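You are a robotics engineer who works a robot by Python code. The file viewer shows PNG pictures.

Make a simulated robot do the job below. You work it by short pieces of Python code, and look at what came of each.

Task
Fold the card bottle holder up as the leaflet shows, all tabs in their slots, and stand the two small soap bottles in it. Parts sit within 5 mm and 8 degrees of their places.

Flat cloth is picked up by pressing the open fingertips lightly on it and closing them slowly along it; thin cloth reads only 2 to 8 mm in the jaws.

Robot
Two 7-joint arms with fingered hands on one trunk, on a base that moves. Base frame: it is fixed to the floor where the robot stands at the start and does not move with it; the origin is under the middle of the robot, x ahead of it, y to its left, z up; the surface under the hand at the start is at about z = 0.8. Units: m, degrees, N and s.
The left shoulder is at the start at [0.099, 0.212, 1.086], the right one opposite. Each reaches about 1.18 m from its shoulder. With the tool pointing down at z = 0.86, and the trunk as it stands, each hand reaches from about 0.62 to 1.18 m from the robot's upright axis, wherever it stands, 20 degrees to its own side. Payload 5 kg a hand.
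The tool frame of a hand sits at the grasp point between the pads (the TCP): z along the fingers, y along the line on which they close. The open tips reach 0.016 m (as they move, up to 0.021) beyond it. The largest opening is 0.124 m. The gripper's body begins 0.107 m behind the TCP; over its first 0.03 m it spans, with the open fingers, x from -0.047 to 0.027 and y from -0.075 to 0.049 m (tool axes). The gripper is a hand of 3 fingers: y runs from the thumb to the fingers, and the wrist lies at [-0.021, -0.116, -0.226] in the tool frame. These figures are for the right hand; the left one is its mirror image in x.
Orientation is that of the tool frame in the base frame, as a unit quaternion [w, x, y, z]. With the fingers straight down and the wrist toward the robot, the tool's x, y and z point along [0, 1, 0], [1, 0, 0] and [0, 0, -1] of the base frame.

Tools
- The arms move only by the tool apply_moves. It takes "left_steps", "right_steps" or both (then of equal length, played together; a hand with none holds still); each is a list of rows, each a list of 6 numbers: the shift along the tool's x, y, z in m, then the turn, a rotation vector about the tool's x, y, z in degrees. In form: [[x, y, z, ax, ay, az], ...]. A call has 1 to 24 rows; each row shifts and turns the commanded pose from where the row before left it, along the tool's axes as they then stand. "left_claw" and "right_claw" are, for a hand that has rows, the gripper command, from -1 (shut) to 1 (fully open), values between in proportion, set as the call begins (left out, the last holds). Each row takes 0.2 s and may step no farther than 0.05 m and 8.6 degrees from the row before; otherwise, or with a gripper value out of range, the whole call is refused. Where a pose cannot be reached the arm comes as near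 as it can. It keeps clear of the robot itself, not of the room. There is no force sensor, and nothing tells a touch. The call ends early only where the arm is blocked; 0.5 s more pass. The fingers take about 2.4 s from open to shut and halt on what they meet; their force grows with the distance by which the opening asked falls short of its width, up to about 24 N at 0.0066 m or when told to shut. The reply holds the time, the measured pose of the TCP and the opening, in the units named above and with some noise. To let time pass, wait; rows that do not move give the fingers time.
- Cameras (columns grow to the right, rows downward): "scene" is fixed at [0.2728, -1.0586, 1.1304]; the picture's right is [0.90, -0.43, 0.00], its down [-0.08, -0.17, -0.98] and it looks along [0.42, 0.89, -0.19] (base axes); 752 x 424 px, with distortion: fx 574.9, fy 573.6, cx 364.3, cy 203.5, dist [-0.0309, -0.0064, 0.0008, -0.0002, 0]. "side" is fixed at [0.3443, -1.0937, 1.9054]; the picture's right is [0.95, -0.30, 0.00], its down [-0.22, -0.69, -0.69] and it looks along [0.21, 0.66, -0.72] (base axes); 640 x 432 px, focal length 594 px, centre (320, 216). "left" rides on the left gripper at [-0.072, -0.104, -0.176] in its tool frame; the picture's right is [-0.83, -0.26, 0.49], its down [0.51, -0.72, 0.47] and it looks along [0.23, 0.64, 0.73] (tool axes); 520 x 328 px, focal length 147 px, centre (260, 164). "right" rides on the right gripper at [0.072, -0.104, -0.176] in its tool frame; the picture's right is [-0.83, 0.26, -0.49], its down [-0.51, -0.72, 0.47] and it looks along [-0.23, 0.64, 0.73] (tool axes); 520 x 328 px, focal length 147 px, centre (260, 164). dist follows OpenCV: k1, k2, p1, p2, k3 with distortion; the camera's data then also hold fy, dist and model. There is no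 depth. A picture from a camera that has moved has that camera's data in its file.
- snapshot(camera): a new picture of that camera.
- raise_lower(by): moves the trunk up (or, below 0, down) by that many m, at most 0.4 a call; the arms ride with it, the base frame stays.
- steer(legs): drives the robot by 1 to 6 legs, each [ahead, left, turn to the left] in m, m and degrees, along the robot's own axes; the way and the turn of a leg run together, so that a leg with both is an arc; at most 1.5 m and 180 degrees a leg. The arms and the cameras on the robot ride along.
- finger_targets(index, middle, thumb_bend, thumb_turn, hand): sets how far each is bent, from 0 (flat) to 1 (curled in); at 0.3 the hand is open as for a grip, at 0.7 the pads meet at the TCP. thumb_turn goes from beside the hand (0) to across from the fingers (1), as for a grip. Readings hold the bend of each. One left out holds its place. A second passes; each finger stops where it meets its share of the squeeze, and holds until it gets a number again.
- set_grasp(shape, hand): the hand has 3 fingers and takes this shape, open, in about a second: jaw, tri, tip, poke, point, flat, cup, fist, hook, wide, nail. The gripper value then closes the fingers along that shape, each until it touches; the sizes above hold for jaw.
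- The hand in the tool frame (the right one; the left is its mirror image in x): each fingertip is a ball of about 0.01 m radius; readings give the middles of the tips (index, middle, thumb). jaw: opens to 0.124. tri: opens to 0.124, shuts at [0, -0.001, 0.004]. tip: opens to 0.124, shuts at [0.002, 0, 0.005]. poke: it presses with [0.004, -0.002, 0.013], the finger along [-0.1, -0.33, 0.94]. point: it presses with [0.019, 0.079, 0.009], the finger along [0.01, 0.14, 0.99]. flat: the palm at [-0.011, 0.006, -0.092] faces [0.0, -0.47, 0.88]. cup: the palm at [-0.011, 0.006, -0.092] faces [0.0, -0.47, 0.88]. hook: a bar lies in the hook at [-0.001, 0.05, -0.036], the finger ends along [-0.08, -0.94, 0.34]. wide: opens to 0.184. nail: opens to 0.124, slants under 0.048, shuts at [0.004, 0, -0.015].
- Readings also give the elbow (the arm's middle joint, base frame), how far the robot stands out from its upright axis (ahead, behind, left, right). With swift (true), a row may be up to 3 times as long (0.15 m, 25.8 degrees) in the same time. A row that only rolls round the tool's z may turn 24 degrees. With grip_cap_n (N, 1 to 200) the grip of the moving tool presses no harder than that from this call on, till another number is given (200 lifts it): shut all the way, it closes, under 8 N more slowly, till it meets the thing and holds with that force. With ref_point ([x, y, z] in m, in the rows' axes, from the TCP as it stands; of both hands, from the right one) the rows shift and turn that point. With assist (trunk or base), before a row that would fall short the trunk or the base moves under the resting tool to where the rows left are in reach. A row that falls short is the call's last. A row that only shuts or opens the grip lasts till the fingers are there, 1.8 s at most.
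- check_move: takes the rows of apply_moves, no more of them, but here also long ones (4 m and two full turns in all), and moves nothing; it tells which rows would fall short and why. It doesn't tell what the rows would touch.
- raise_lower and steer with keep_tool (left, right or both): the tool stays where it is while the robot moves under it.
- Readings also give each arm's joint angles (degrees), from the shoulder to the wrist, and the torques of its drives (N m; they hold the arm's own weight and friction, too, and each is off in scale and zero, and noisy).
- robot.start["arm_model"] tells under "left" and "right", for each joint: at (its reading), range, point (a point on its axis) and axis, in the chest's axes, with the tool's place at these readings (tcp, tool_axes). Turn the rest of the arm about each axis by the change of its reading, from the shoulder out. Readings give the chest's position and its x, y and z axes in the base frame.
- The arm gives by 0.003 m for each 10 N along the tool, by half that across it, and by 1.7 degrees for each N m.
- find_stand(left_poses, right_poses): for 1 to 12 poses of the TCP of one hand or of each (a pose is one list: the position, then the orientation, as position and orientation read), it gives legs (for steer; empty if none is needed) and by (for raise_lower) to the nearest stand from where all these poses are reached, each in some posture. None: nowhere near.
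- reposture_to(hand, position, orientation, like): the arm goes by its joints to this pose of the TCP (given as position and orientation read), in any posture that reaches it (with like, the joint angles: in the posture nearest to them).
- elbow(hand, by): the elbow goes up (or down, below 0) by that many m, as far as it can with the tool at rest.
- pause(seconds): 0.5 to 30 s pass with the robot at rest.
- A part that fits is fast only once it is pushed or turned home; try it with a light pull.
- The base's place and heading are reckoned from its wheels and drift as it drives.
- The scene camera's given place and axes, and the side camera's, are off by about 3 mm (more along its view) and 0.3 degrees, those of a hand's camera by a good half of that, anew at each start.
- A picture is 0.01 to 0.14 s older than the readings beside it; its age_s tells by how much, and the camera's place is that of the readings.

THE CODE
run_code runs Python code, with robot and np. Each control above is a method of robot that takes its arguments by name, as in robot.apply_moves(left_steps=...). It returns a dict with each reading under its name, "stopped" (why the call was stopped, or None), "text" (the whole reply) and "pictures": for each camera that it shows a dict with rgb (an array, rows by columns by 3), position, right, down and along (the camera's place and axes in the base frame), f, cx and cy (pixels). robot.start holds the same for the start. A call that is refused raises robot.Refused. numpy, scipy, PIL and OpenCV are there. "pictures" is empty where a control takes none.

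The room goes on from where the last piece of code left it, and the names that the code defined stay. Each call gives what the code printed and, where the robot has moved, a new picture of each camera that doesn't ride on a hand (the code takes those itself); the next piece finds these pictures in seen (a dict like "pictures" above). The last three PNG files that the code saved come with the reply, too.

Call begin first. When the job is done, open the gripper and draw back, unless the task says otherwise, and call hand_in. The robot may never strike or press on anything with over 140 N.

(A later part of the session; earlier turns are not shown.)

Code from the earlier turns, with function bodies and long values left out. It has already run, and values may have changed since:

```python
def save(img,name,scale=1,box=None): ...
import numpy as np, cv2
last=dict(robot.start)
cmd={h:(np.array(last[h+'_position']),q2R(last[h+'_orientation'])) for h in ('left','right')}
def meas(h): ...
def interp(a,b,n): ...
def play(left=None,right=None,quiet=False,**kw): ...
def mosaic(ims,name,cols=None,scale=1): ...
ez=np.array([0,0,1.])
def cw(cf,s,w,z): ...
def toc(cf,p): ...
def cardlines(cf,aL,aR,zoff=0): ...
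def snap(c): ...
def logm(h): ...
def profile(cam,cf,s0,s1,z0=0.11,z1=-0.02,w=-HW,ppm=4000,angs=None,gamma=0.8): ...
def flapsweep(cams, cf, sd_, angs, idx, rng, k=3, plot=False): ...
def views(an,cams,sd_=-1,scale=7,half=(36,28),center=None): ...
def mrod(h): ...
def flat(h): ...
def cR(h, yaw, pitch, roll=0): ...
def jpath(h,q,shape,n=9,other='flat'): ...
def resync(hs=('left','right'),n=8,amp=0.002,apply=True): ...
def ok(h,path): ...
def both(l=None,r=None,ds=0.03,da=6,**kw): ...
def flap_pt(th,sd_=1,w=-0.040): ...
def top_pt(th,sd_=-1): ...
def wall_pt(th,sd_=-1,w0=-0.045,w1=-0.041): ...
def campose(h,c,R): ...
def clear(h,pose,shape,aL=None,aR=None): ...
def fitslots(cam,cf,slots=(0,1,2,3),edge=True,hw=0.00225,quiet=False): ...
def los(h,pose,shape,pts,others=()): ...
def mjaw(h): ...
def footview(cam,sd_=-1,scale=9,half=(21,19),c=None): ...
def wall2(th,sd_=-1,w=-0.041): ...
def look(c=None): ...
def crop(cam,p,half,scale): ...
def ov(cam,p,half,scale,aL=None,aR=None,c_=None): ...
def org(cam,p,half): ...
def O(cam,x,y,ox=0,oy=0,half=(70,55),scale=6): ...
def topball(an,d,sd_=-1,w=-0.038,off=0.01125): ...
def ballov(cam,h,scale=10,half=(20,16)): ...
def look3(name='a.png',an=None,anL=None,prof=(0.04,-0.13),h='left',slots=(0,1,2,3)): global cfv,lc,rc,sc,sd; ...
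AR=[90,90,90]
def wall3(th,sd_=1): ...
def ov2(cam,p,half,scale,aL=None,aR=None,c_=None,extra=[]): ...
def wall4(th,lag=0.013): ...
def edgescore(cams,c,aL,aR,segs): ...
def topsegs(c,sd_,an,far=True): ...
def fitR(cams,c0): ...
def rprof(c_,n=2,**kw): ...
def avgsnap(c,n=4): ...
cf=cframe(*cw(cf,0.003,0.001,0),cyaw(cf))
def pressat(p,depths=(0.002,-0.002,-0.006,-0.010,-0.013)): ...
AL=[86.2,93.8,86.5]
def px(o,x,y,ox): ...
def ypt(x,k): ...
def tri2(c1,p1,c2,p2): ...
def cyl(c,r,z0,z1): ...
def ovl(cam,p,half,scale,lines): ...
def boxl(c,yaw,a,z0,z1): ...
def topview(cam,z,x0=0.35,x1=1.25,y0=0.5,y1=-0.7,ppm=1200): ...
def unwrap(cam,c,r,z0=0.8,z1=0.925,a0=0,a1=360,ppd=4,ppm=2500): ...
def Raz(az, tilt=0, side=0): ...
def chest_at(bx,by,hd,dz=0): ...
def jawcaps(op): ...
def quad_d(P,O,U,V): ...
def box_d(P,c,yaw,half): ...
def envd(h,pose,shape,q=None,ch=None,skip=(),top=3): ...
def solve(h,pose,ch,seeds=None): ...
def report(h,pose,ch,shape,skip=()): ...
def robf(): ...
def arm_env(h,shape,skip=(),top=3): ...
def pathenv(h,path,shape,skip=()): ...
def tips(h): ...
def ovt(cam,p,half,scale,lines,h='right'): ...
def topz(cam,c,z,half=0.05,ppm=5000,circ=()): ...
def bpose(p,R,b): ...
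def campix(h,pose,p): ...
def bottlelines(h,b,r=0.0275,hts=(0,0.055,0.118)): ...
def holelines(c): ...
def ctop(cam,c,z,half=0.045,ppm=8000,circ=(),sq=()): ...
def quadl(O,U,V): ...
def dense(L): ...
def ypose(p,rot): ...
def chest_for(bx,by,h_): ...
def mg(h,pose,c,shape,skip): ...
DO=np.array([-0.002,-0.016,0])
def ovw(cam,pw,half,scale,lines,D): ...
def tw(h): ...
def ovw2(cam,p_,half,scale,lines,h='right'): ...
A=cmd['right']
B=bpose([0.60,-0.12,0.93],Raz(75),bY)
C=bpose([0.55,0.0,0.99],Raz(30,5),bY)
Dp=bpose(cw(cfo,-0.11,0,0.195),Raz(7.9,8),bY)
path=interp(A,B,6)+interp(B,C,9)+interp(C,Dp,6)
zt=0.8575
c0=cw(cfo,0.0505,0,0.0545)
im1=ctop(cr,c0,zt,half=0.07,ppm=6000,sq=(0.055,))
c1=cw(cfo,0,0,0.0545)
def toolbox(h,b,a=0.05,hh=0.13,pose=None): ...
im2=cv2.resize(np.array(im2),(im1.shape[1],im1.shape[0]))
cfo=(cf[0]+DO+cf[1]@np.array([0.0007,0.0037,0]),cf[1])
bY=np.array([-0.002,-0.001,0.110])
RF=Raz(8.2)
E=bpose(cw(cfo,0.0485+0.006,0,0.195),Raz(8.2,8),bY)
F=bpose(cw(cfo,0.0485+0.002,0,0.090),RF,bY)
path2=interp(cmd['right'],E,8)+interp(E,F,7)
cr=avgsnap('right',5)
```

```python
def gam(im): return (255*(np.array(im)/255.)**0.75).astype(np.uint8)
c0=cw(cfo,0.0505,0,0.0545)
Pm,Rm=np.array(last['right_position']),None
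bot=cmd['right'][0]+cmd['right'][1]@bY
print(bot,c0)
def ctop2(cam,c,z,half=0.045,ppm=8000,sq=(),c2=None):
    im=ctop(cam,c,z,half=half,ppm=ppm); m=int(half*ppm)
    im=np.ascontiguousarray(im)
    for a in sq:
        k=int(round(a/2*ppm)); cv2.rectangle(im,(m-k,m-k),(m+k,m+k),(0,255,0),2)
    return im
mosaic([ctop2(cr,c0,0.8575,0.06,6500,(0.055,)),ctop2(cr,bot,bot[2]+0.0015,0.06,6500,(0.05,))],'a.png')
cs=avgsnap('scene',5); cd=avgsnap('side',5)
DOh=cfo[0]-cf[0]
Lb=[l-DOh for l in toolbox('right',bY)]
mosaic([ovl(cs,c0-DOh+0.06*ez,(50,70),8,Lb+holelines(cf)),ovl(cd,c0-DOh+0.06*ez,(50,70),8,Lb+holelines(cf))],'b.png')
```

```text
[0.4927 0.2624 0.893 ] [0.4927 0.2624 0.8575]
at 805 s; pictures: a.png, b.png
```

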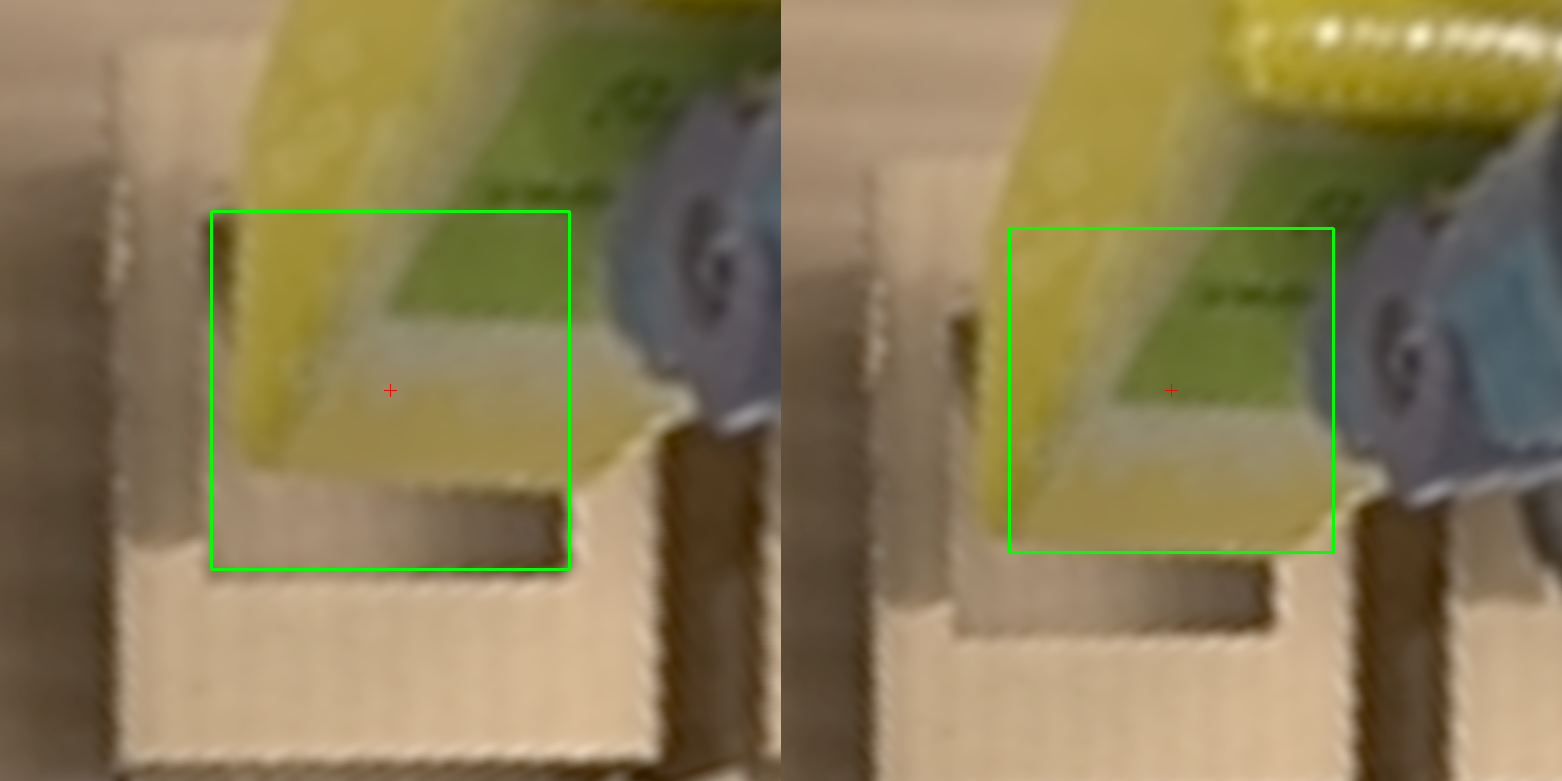

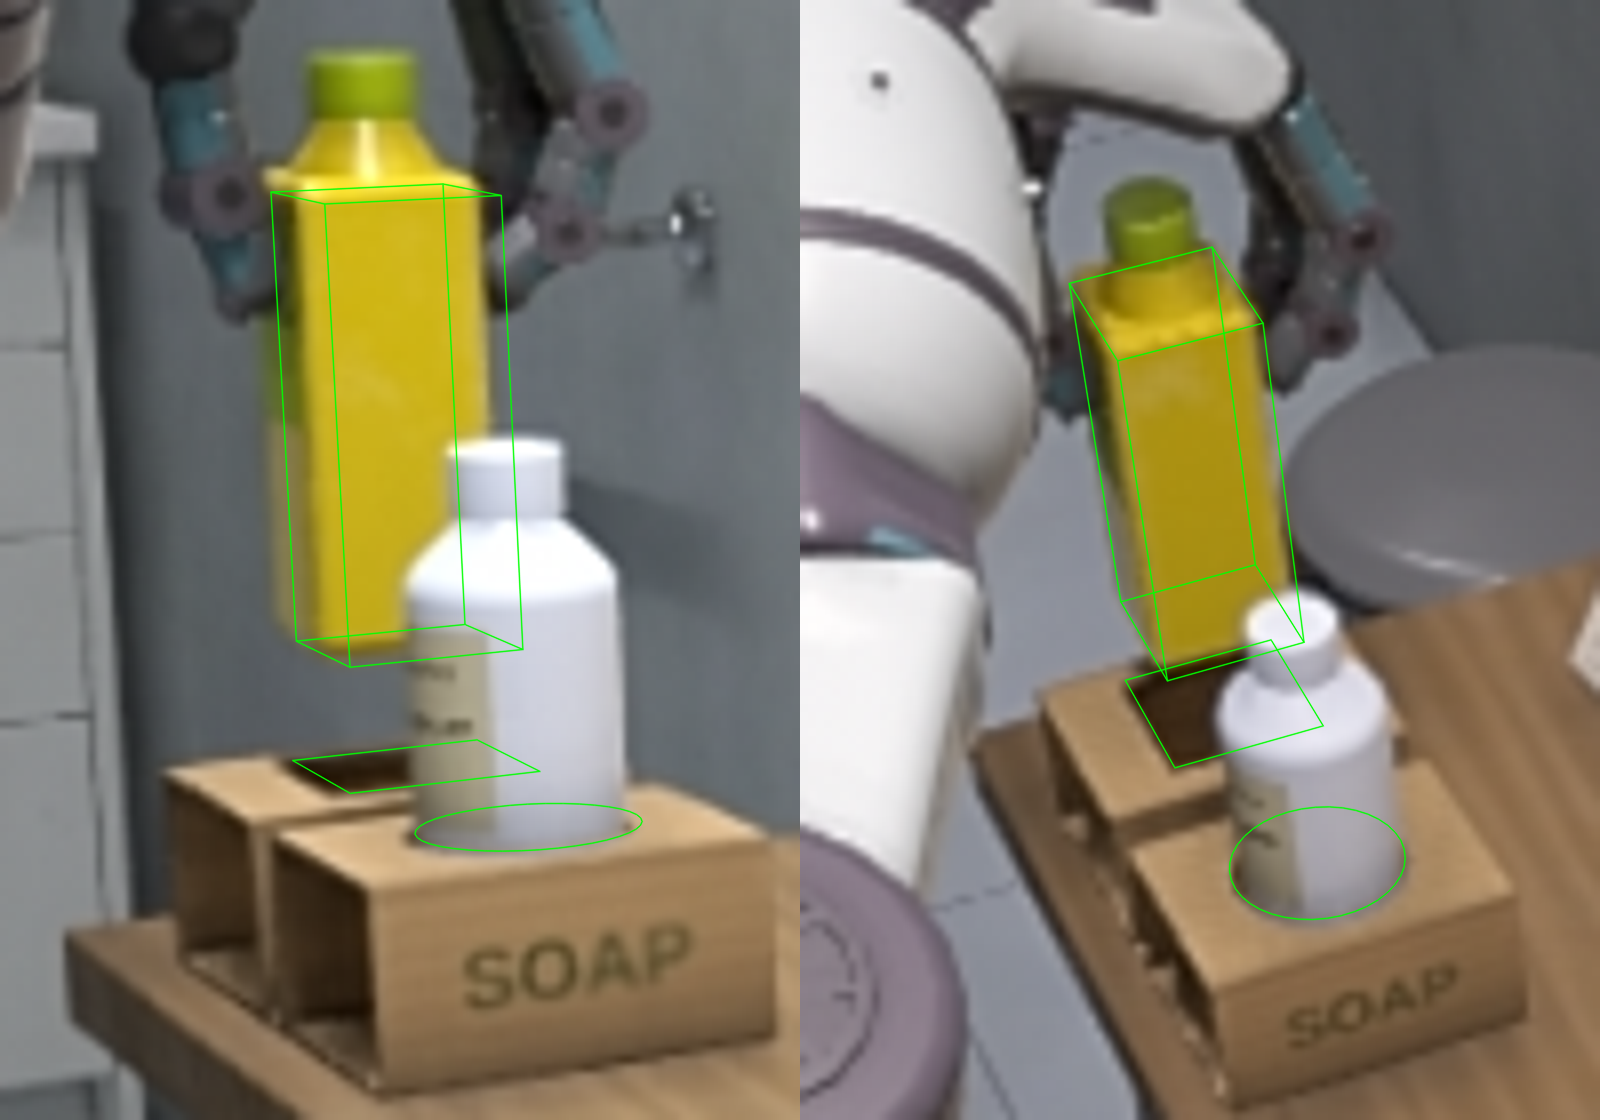

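```python
bY=np.array([0.002,-0.001,0.110])
RF=Raz(11.2)
F=bpose(cw(cfo,0.0505,0,0.070),RF,bY)
play(right=interp(cmd['right'],F,4))
play(right=[F]*2)
cr=avgsnap('right',6)
def mpose(h):
    from scipy.spatial.transform import Rotation as Ro
    q=last[h+'_orientation']; return np.array(last[h+'_position']),Ro.from_quat([q[1],q[2],q[3],q[0]]).as_matrix()
Pm,Rm=mpose('right'); bot=Pm+Rm@bY; print(bot,c0)
mosaic([ctop2(cr,c0,0.8575,0.05,6000,(0.055,)),ctop2(cr,c0,bot[2]+0.001,0.05,6000,(0.05,)),ctop2(cr,c0,bot[2]+0.129,0.05,6000,(0.05,))],'a.png')
```

```text
right P [0.4939 0.2587 0.9838] err mm [-0.2 -1.9  0.8] rot [-0.1 -0.2 -0. ] w 0.0455 q [107.4, 8.6, -74.6, 95.0, 43.4, -91.0, 67.3]
right P [0.4943 0.2587 0.9833] err mm [ 0.2 -1.9  0.3] rot [-0.1 -0.2 -0. ] w 0.0452 q [107.4, 8.6, -74.6, 94.9, 43.3, -90.9, 67.3]
[0.4934 0.2604 0.8733] [0.4927 0.2624 0.8575]
at 807 s; pictures: scene, side, a.png
```

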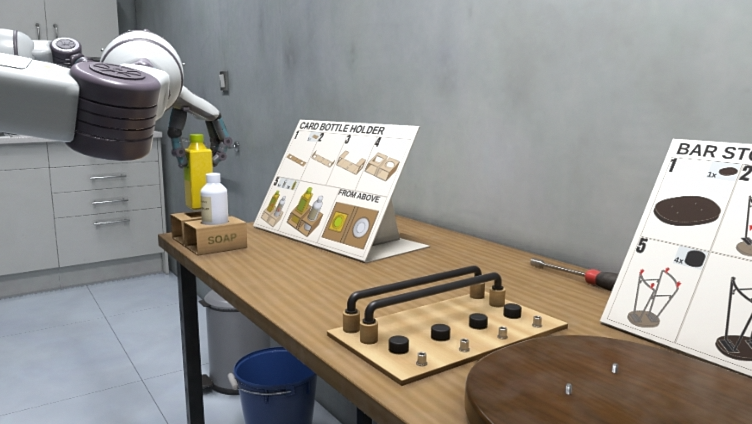

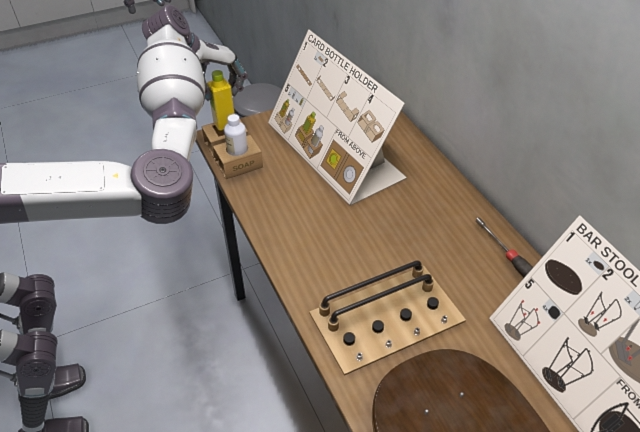

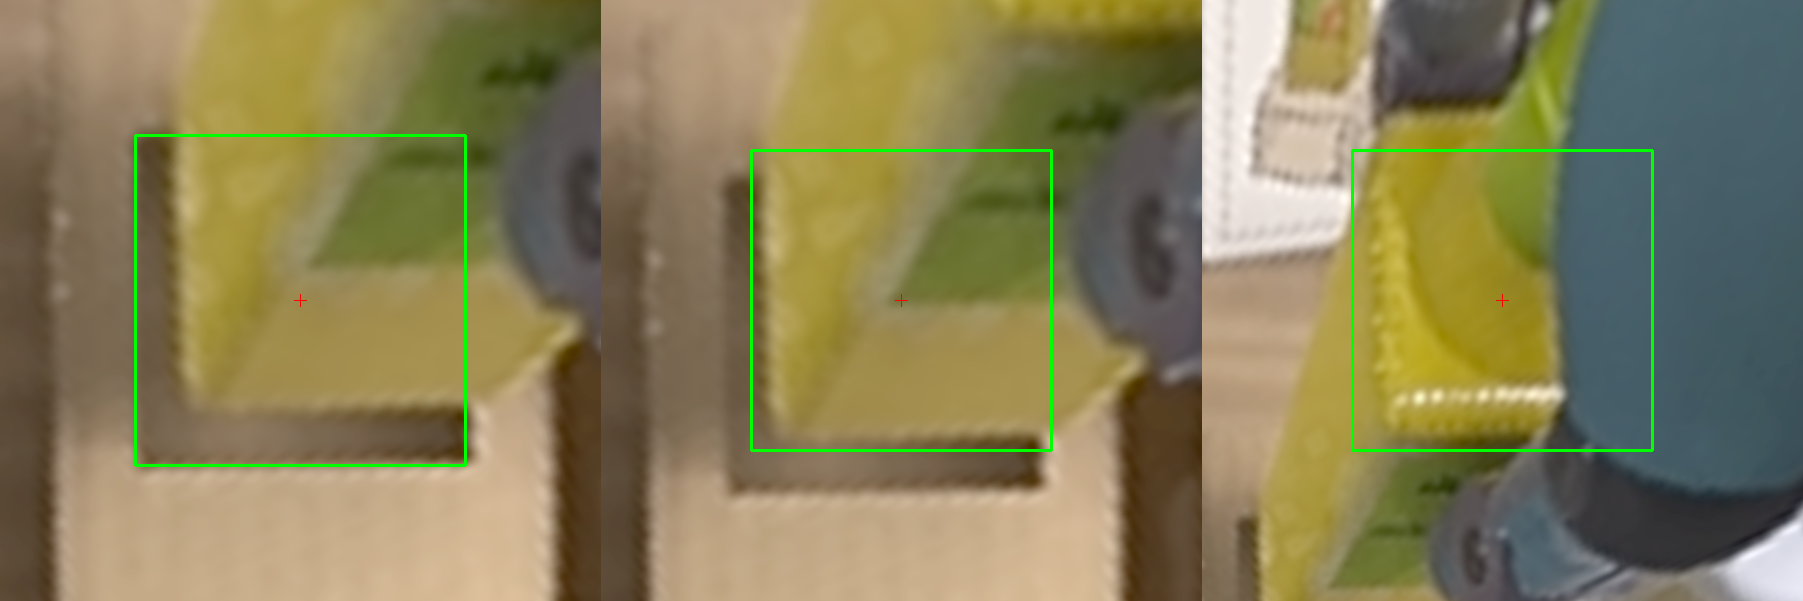

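```python
Wv,Sv=cf[1][:,0],cf[1][:,1]
P1=cmd['right'][0]-0.0010*Wv+0.0003*Sv-0.012*ez
play(right=interp(cmd['right'],(P1,RF),3)+[(P1,RF)])
cr=avgsnap('right',6)
Pm,Rm=mpose('right'); bot=Pm+Rm@bY; print(bot,c0,last['right_joint torques'])
mosaic([ctop2(cr,c0,0.8575,0.05,7000,(0.055,)),ctop2(cr,c0,bot[2]+0.001,0.05,7000,(0.05,))],'a.png')
cs=avgsnap('scene',5); cd=avgsnap('side',5)
mosaic([gam(crop(cs,c0-DOh+0.0*ez,(45,40),9)),gam(crop(cd,c0-DOh+0.0*ez,(45,40),9))],'b.png')
```

```text
right P [0.4928 0.2618 0.972 ] err mm [-0.2  1.1  1. ] rot [-0.1 -0.2 -0. ] w 0.0452 q [106.6, 8.5, -75.1, 94.9, 42.5, -90.5, 67.5]
[0.4919 0.2635 0.862 ] [0.4927 0.2624 0.8575] [44.92, -0.3, 19.35, 2.35, -1.24, 0.85, 0.22]
at 808 s; pictures: scene, side, a.png, b.png
```

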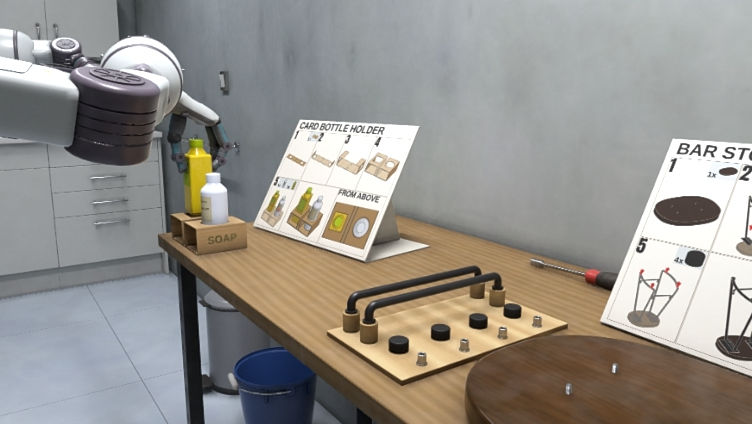

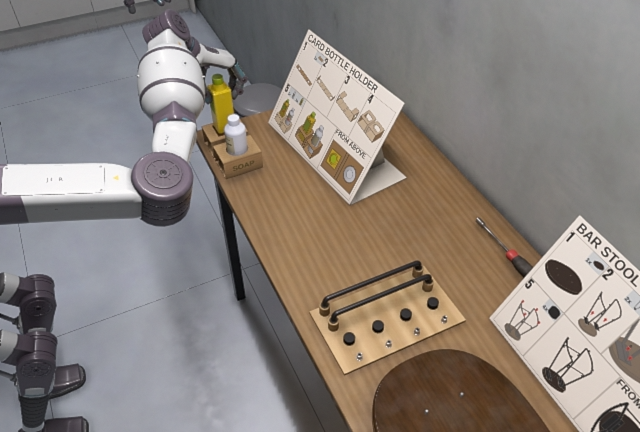

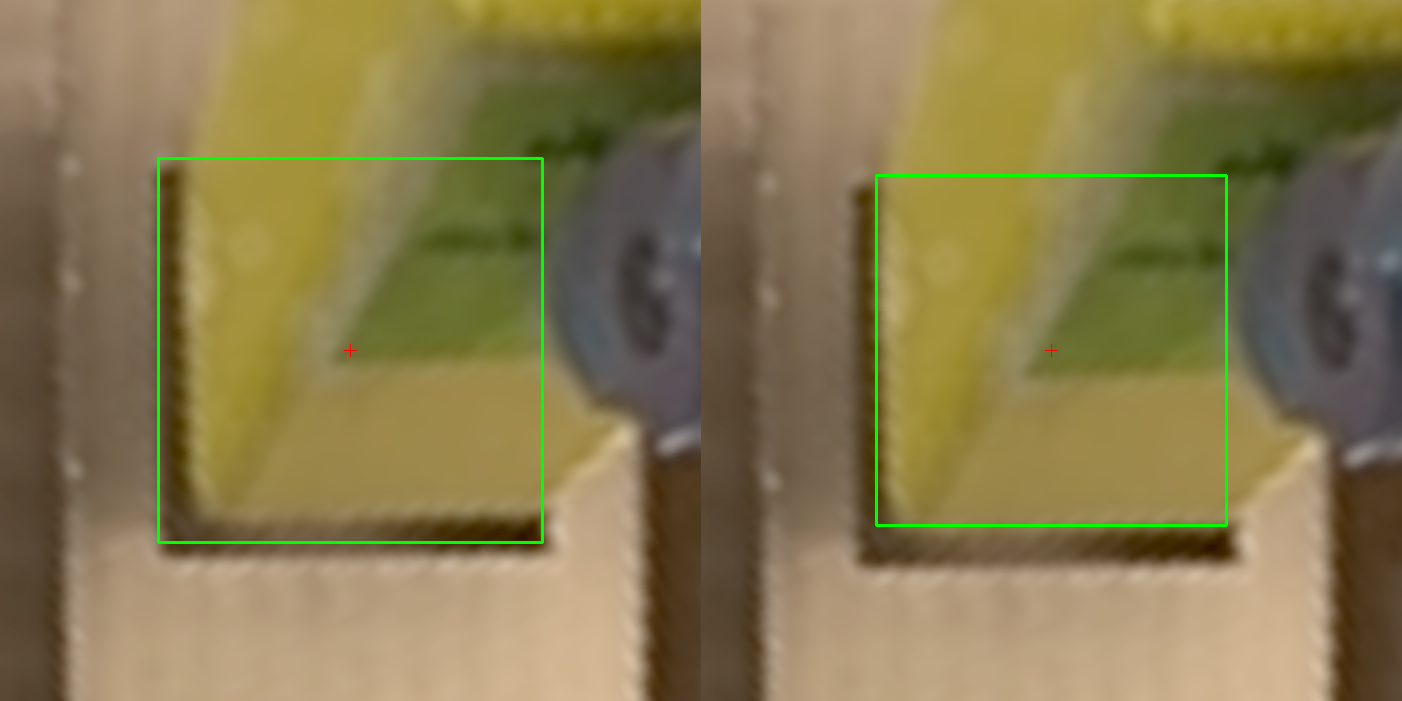

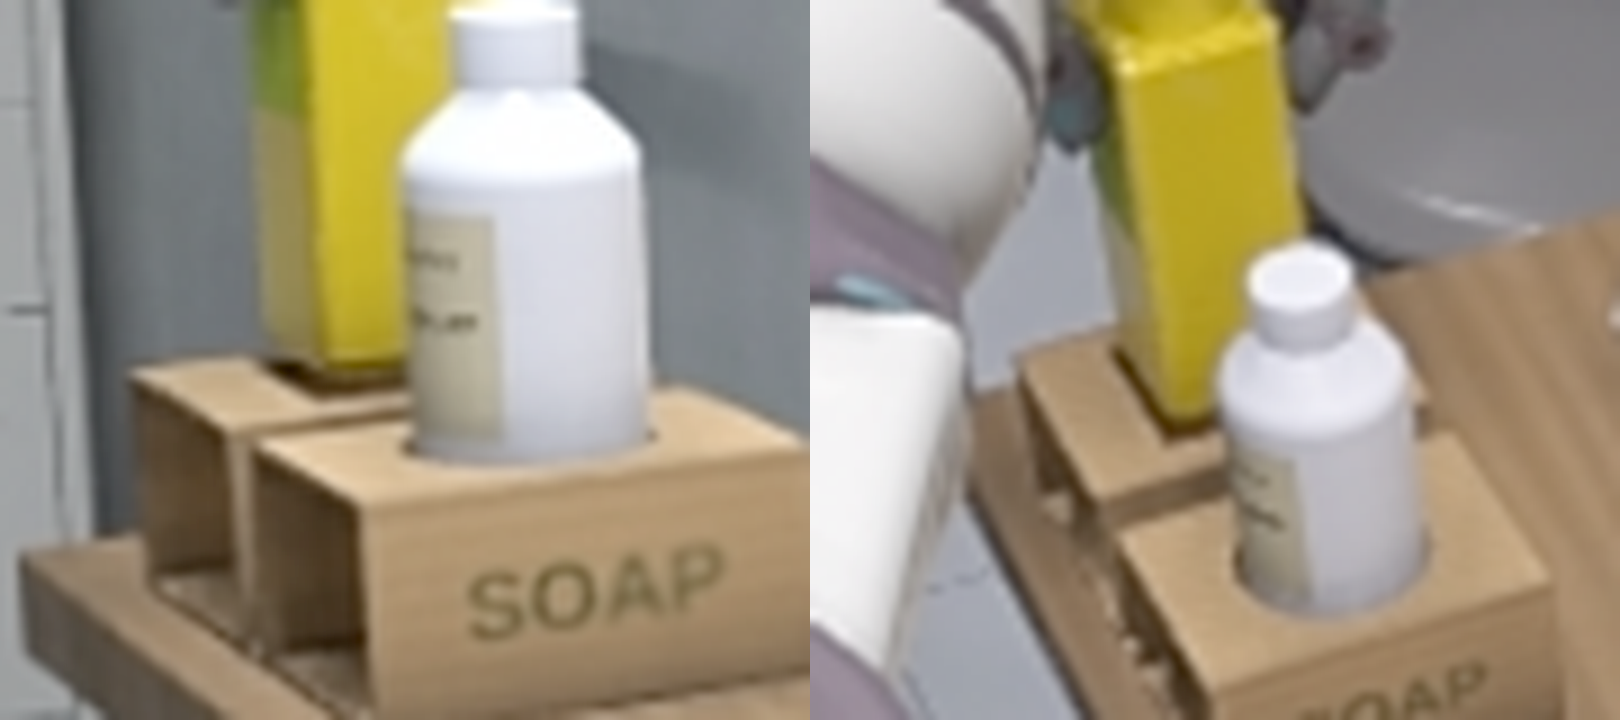

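```python
P2=P1-0.0007*Wv-0.016*ez
play(right=interp(cmd['right'],(P2,RF),6)+[(P2,RF)])
cr=avgsnap('right',6)
Pm,Rm=mpose('right'); bot=Pm+Rm@bY; print(bot,c0,last['right_joint torques'],last['right_grip_width'])
cs2=avgsnap('scene',5)
mosaic([ctop2(cr,c0,0.8575,0.07,5000,(0.055,)),cv2.resize(gam(crop(cs2,c0-DOh,(45,45),9)),(701,701))],'a.png')
```

```text
right P [0.4924 0.263  0.956 ] err mm [0.1 2.3 1. ] rot [-0.1 -0.2 -0. ] w 0.0461 q [105.9, 8.7, -76.2, 95.1, 41.8, -89.5, 68.2]
[0.4915 0.2647 0.846 ] [0.4927 0.2624 0.8575] [46.02, -0.9, 20.56, 2.85, -1.28, 0.73, 0.25] 0.0461
at 809 s; pictures: scene, side, a.png
```

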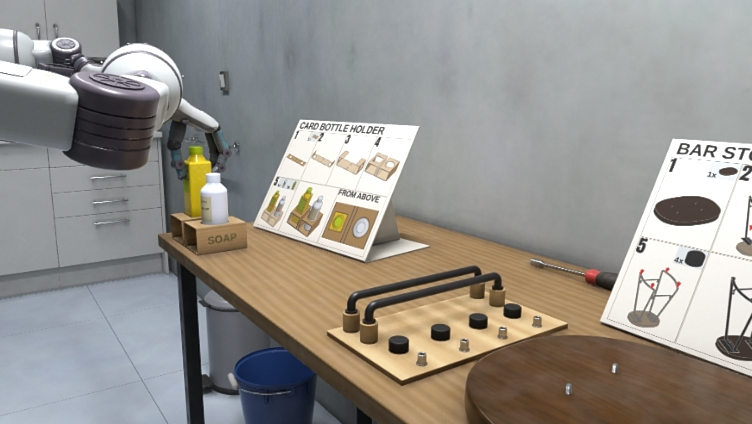

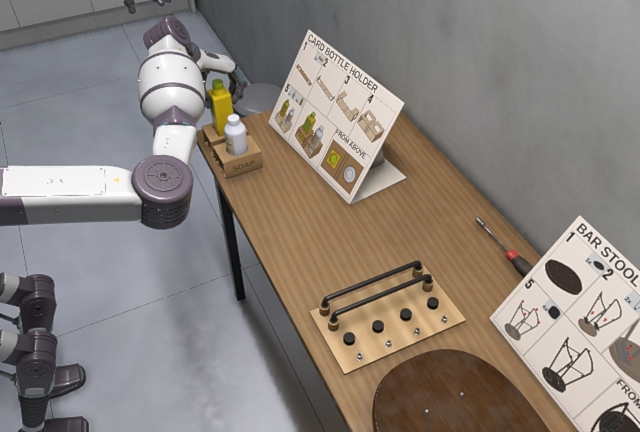

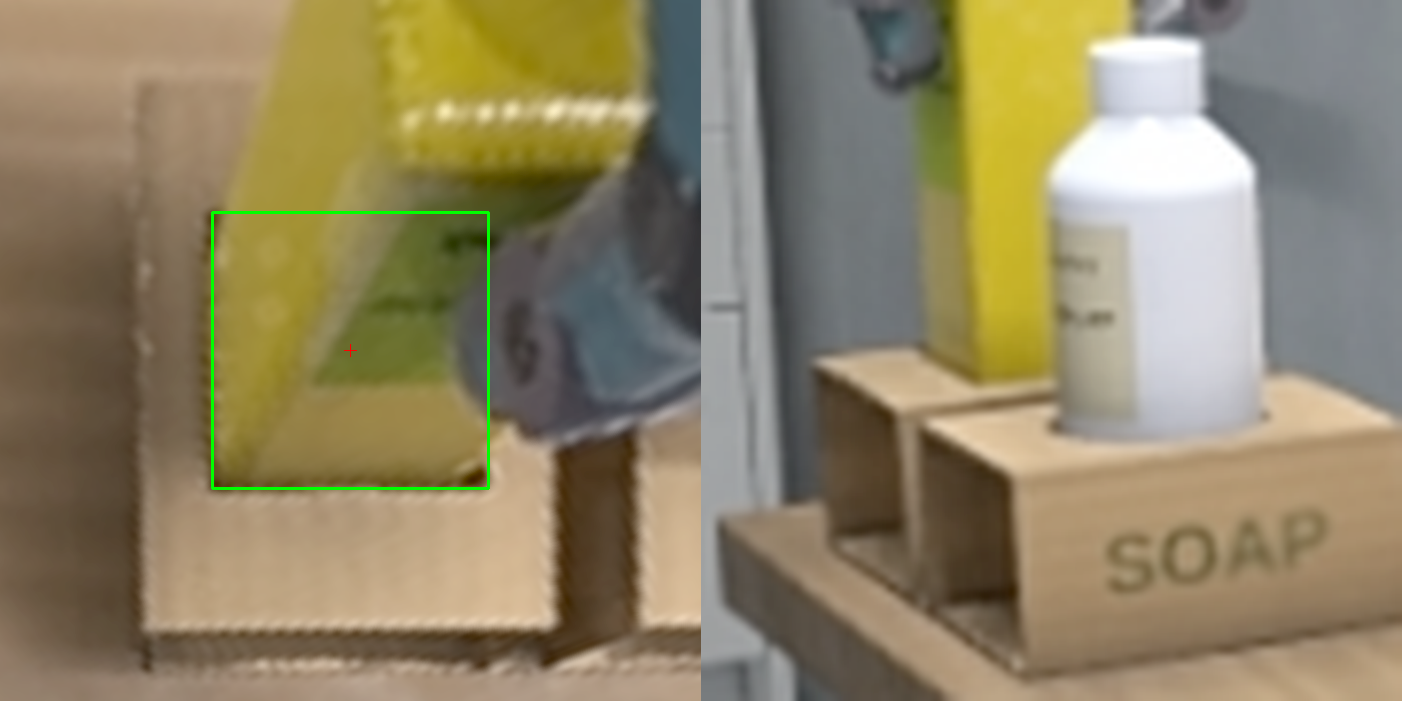

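```python
P3=P2-0.0035*Sv-0.037*ez
play(right=interp(cmd['right'],(P3,RF),8)+[(P3,RF)])
cr=avgsnap('right',6)
Pm,Rm=mpose('right'); bot=Pm+Rm@bY; print(bot,c0,toc(cfo,bot) if False else cf[1].T@(bot-cfo[0]),last['right_joint torques'],last['right_grip_width'])
cs2=avgsnap('scene',5)
mosaic([ctop2(cr,c0,0.8575,0.07,5000,(0.055,)),cv2.resize(gam(crop(cs2,c0-DOh,(45,45),9)),(701,701))],'a.png')
save(cr['rgb'],'c.png',2)
```

```text
right P [0.4918 0.2568 0.9192] err mm [-1.  -0.4  1.2] rot [ 0.  -0.2 -0. ] w 0.0461 q [103.2, 9.4, -77.4, 95.1, 39.2, -87.6, 68.5]
[0.4907 0.2586 0.8092] [0.4927 0.2624 0.8575] [-0.0025  0.047   0.0062] [45.3, -0.64, 20.5, 2.93, -1.36, 0.54, 0.15] 0.0461
at 811 s; pictures: scene, side, a.png, c.png
```

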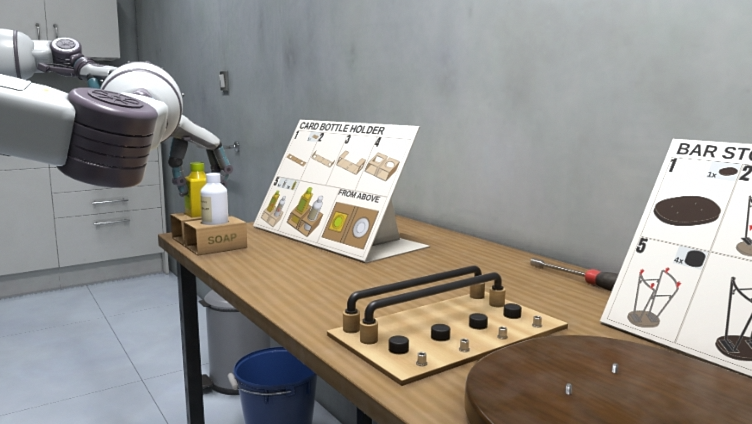

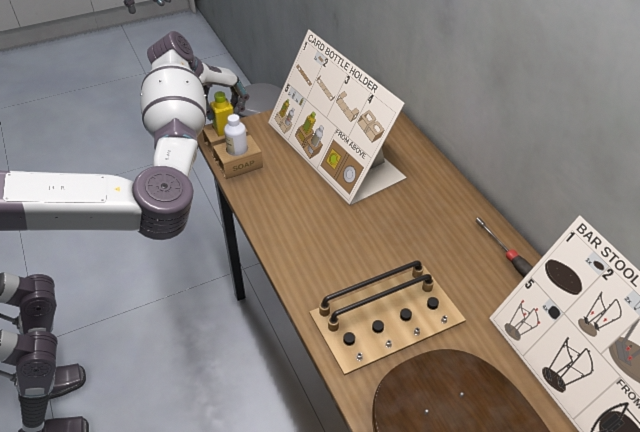

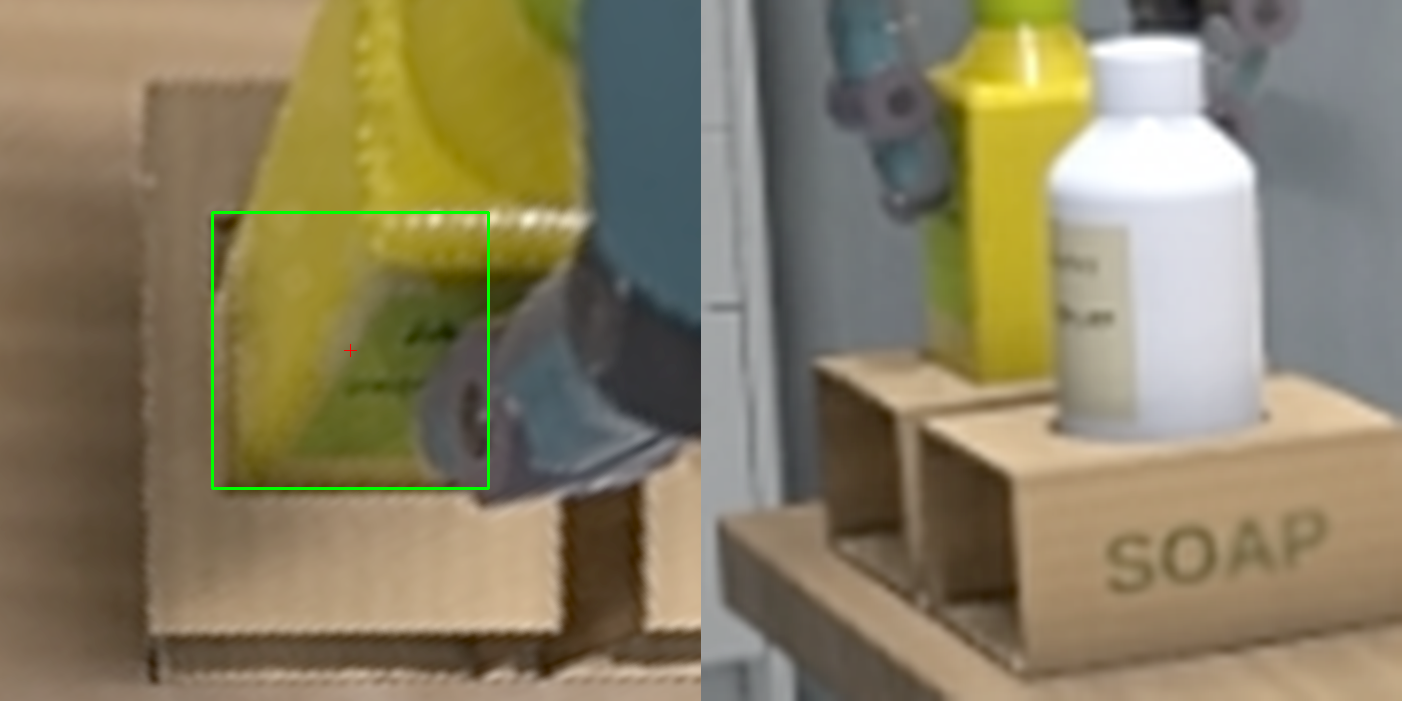

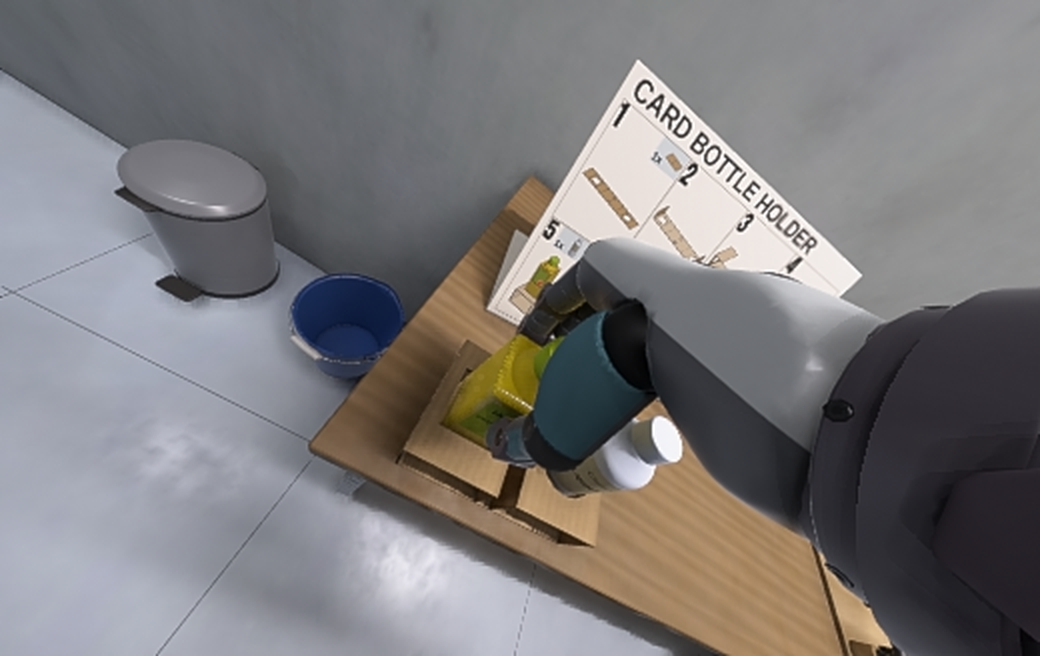

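```python
for dz in (0.003,0.0055,0.0075,0.009):
    Pk=P3+0.0005*Wv-dz*ez
    play(right=[(Pk,RF)]*2,quiet=True)
    Pm,Rm=mpose('right'); bot=Pm+Rm@bY
    print(dz,np.round(cf[1].T@(bot-cfo[0]),4),round((Pm-Pk)[2]*1000,1),last['right_joint torques'],last['right_grip_width'])
    if (Pm-Pk)[2]>0.0022: break
cr=avgsnap('right',6)
cs2=avgsnap('scene',5)
mosaic([ctop2(cr,c0,0.8575,0.07,5000,(0.055,)),cv2.resize(gam(crop(cs2,c0-DOh,(45,45),9)),(701,701))],'a.png')
```

```text
0.003 [-0.0008  0.0476  0.0031] 1.1 [45.66, -1.34, 20.11, 3.3, -1.48, 0.64, 0.13] 0.0461
0.0055 [-0.0006  0.0485  0.0004] 0.9 [44.63, -1.52, 20.29, 3.04, -1.49, 0.72, 0.32] 0.0461
0.0075 [ 0.0001  0.0498 -0.0001] 2.4 [42.18, 0.69, 18.36, 1.66, -1.21, 0.18, -0.02] 0.0461
at 813 s; pictures: scene, side, a.png
```

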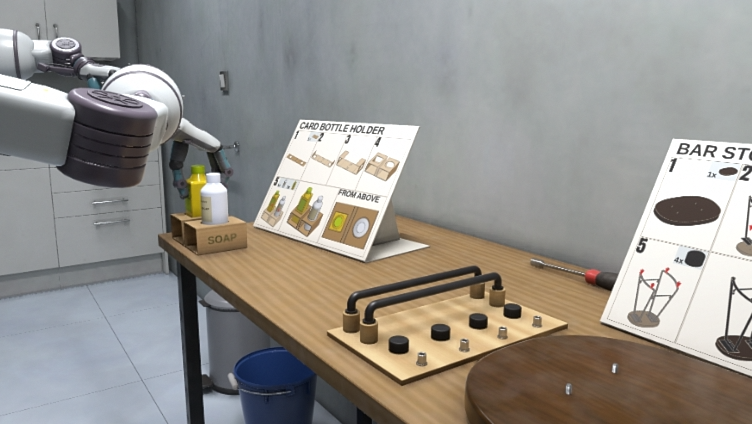

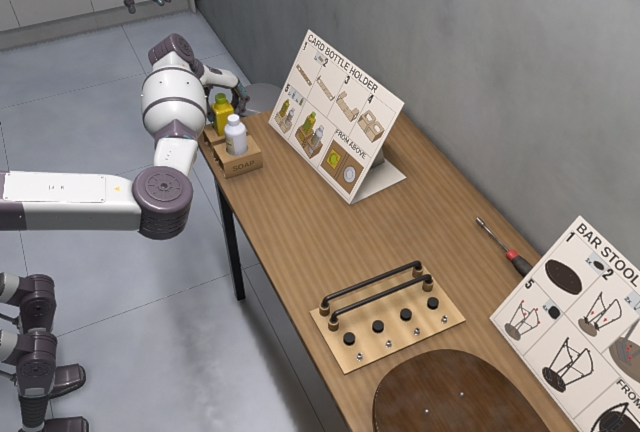

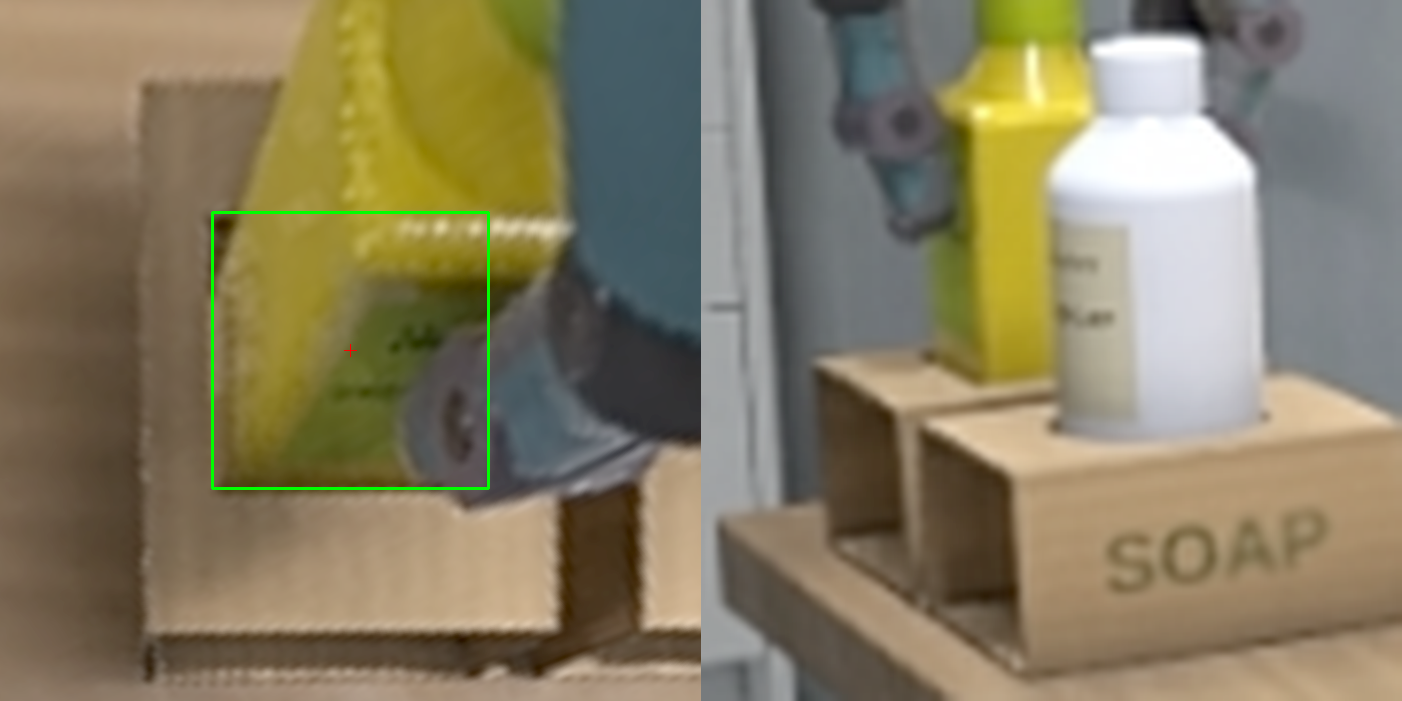

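```python
def st(Pk):
    Pm,Rm=mpose('right'); bot=Pm+Rm@bY
    print(np.round(cf[1].T@(bot-cfo[0]),4),round((Pm-Pk)[2]*1000,1),last['right_joint torques'],last['right_grip_width'])
Pb=P3+0.0005*Wv-0.0075*ez
Pk=Pb+0.004*ez; play(right=[(Pk,RF)]*2,quiet=True); st(Pk)
Pk=Pb+0.004*ez-0.0015*Sv-0.0010*Wv; play(right=[(Pk,RF)]*2,quiet=True); st(Pk)
for dz in (0.002,0.0005):
    Pk=Pb+dz*ez-0.0015*Sv-0.0010*Wv; play(right=[(Pk,RF)]*2,quiet=True); st(Pk)
cr=avgsnap('right',6)
cs2=avgsnap('scene',5)
mosaic([ctop2(cr,c0,0.8575,0.07,5000,(0.055,)),cv2.resize(gam(crop(cs2,c0-DOh,(45,45),9)),(701,701))],'a.png')
```

```text
[-0.0006  0.048   0.003 ] 1.5 [43.4, -0.41, 19.06, 4.18, -1.46, 0.56, 0.13] 0.0461
[-0.0013  0.0466  0.0031] 1.6 [45.06, -0.35, 19.28, 2.81, -1.4, 0.38, 0.12] 0.0461
[-0.0021  0.0471  0.0009] 1.4 [44.77, -0.71, 19.19, 2.8, -1.16, 0.17, 0.06] 0.0461
[-0.0025  0.0469  0.0006] 2.6 [42.37, -0.04, 16.95, 1.8, -0.76, -0.21, 0.06] 0.0461
at 815 s; pictures: scene, side, a.png
```

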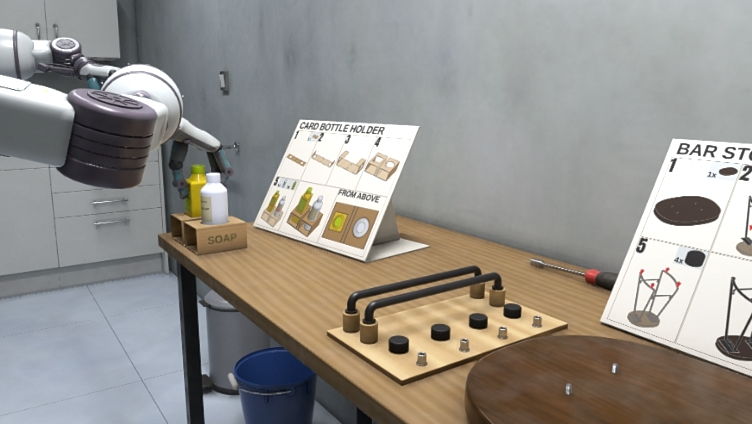

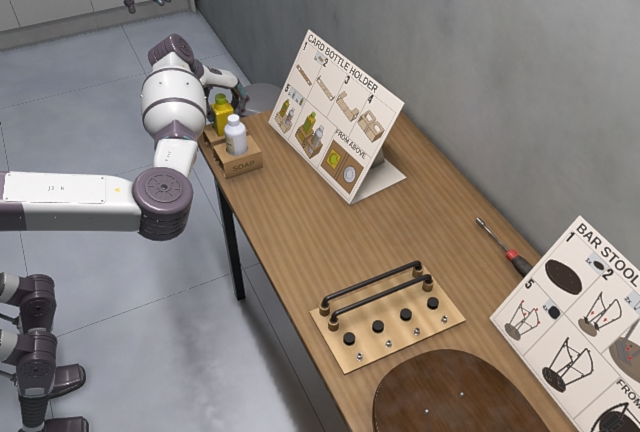

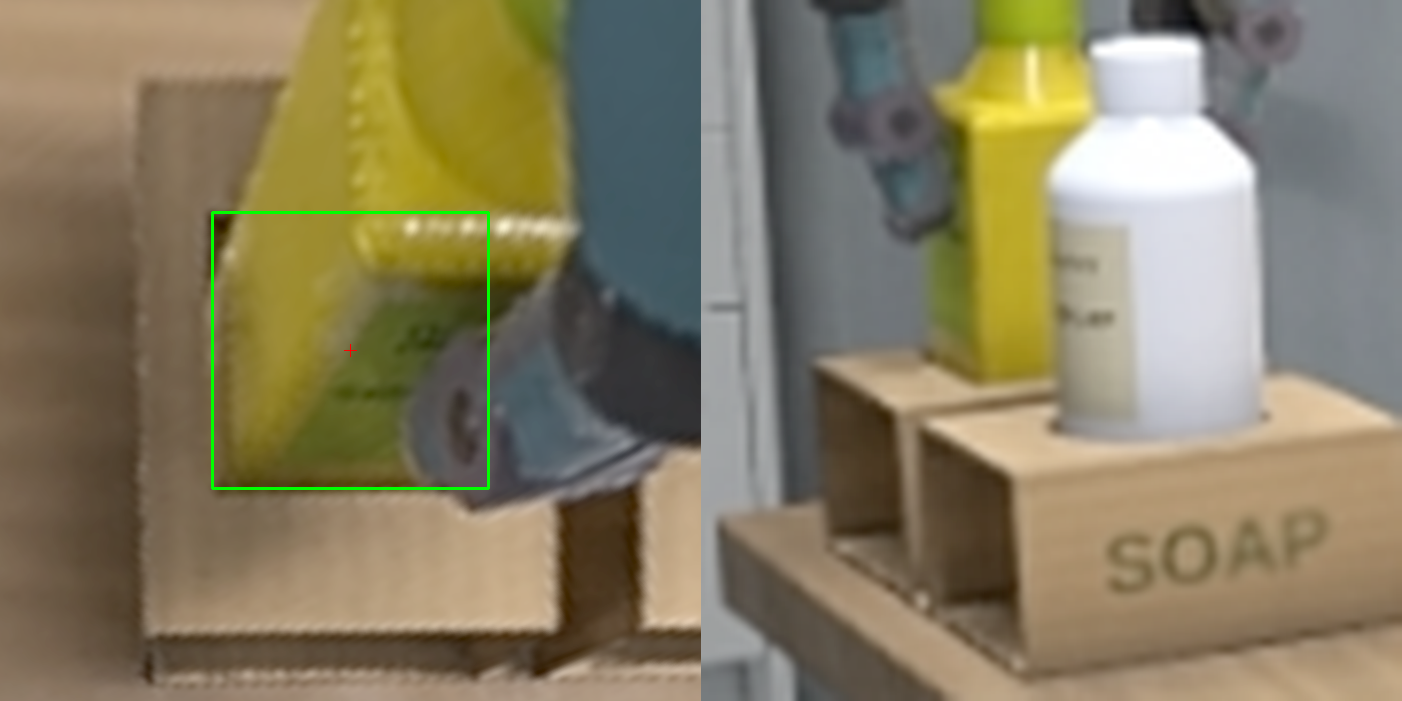

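```python
play(right=[cmd['right']]*3,right_claw=-0.1)
play(right=[cmd['right']]*4,right_claw=0.4)
print(last['right_fingertips'])
cr=avgsnap('right',6)
cs2=avgsnap('scene',5)
mosaic([ctop2(cr,c0,0.8575,0.07,5000,(0.055,)),cv2.resize(gam(crop(cs2,c0-DOh+0.03*ez,(55,55),9)),(701,701))],'a.png')
```

```text
right P [0.4936 0.2561 0.9109] err mm [ 1.1  0.5 -0.1] rot [-0.1 -0.2 -0. ] w 0.0558 q [102.9, 9.6, -78.0, 94.8, 38.9, -86.8, 68.6]
right P [0.4938 0.2562 0.9109] err mm [ 1.3  0.6 -0.1] rot [-0.1 -0.2 -0. ] w 0.0865 q [102.9, 9.6, -78.0, 94.8, 38.9, -86.8, 68.6]
[[0.0083, 0.0525, 0.0047], [-0.0164, 0.0521, 0.0048], [-0.0003, -0.0542, 0.0038]]
at 818 s; pictures: scene, side, a.png
```

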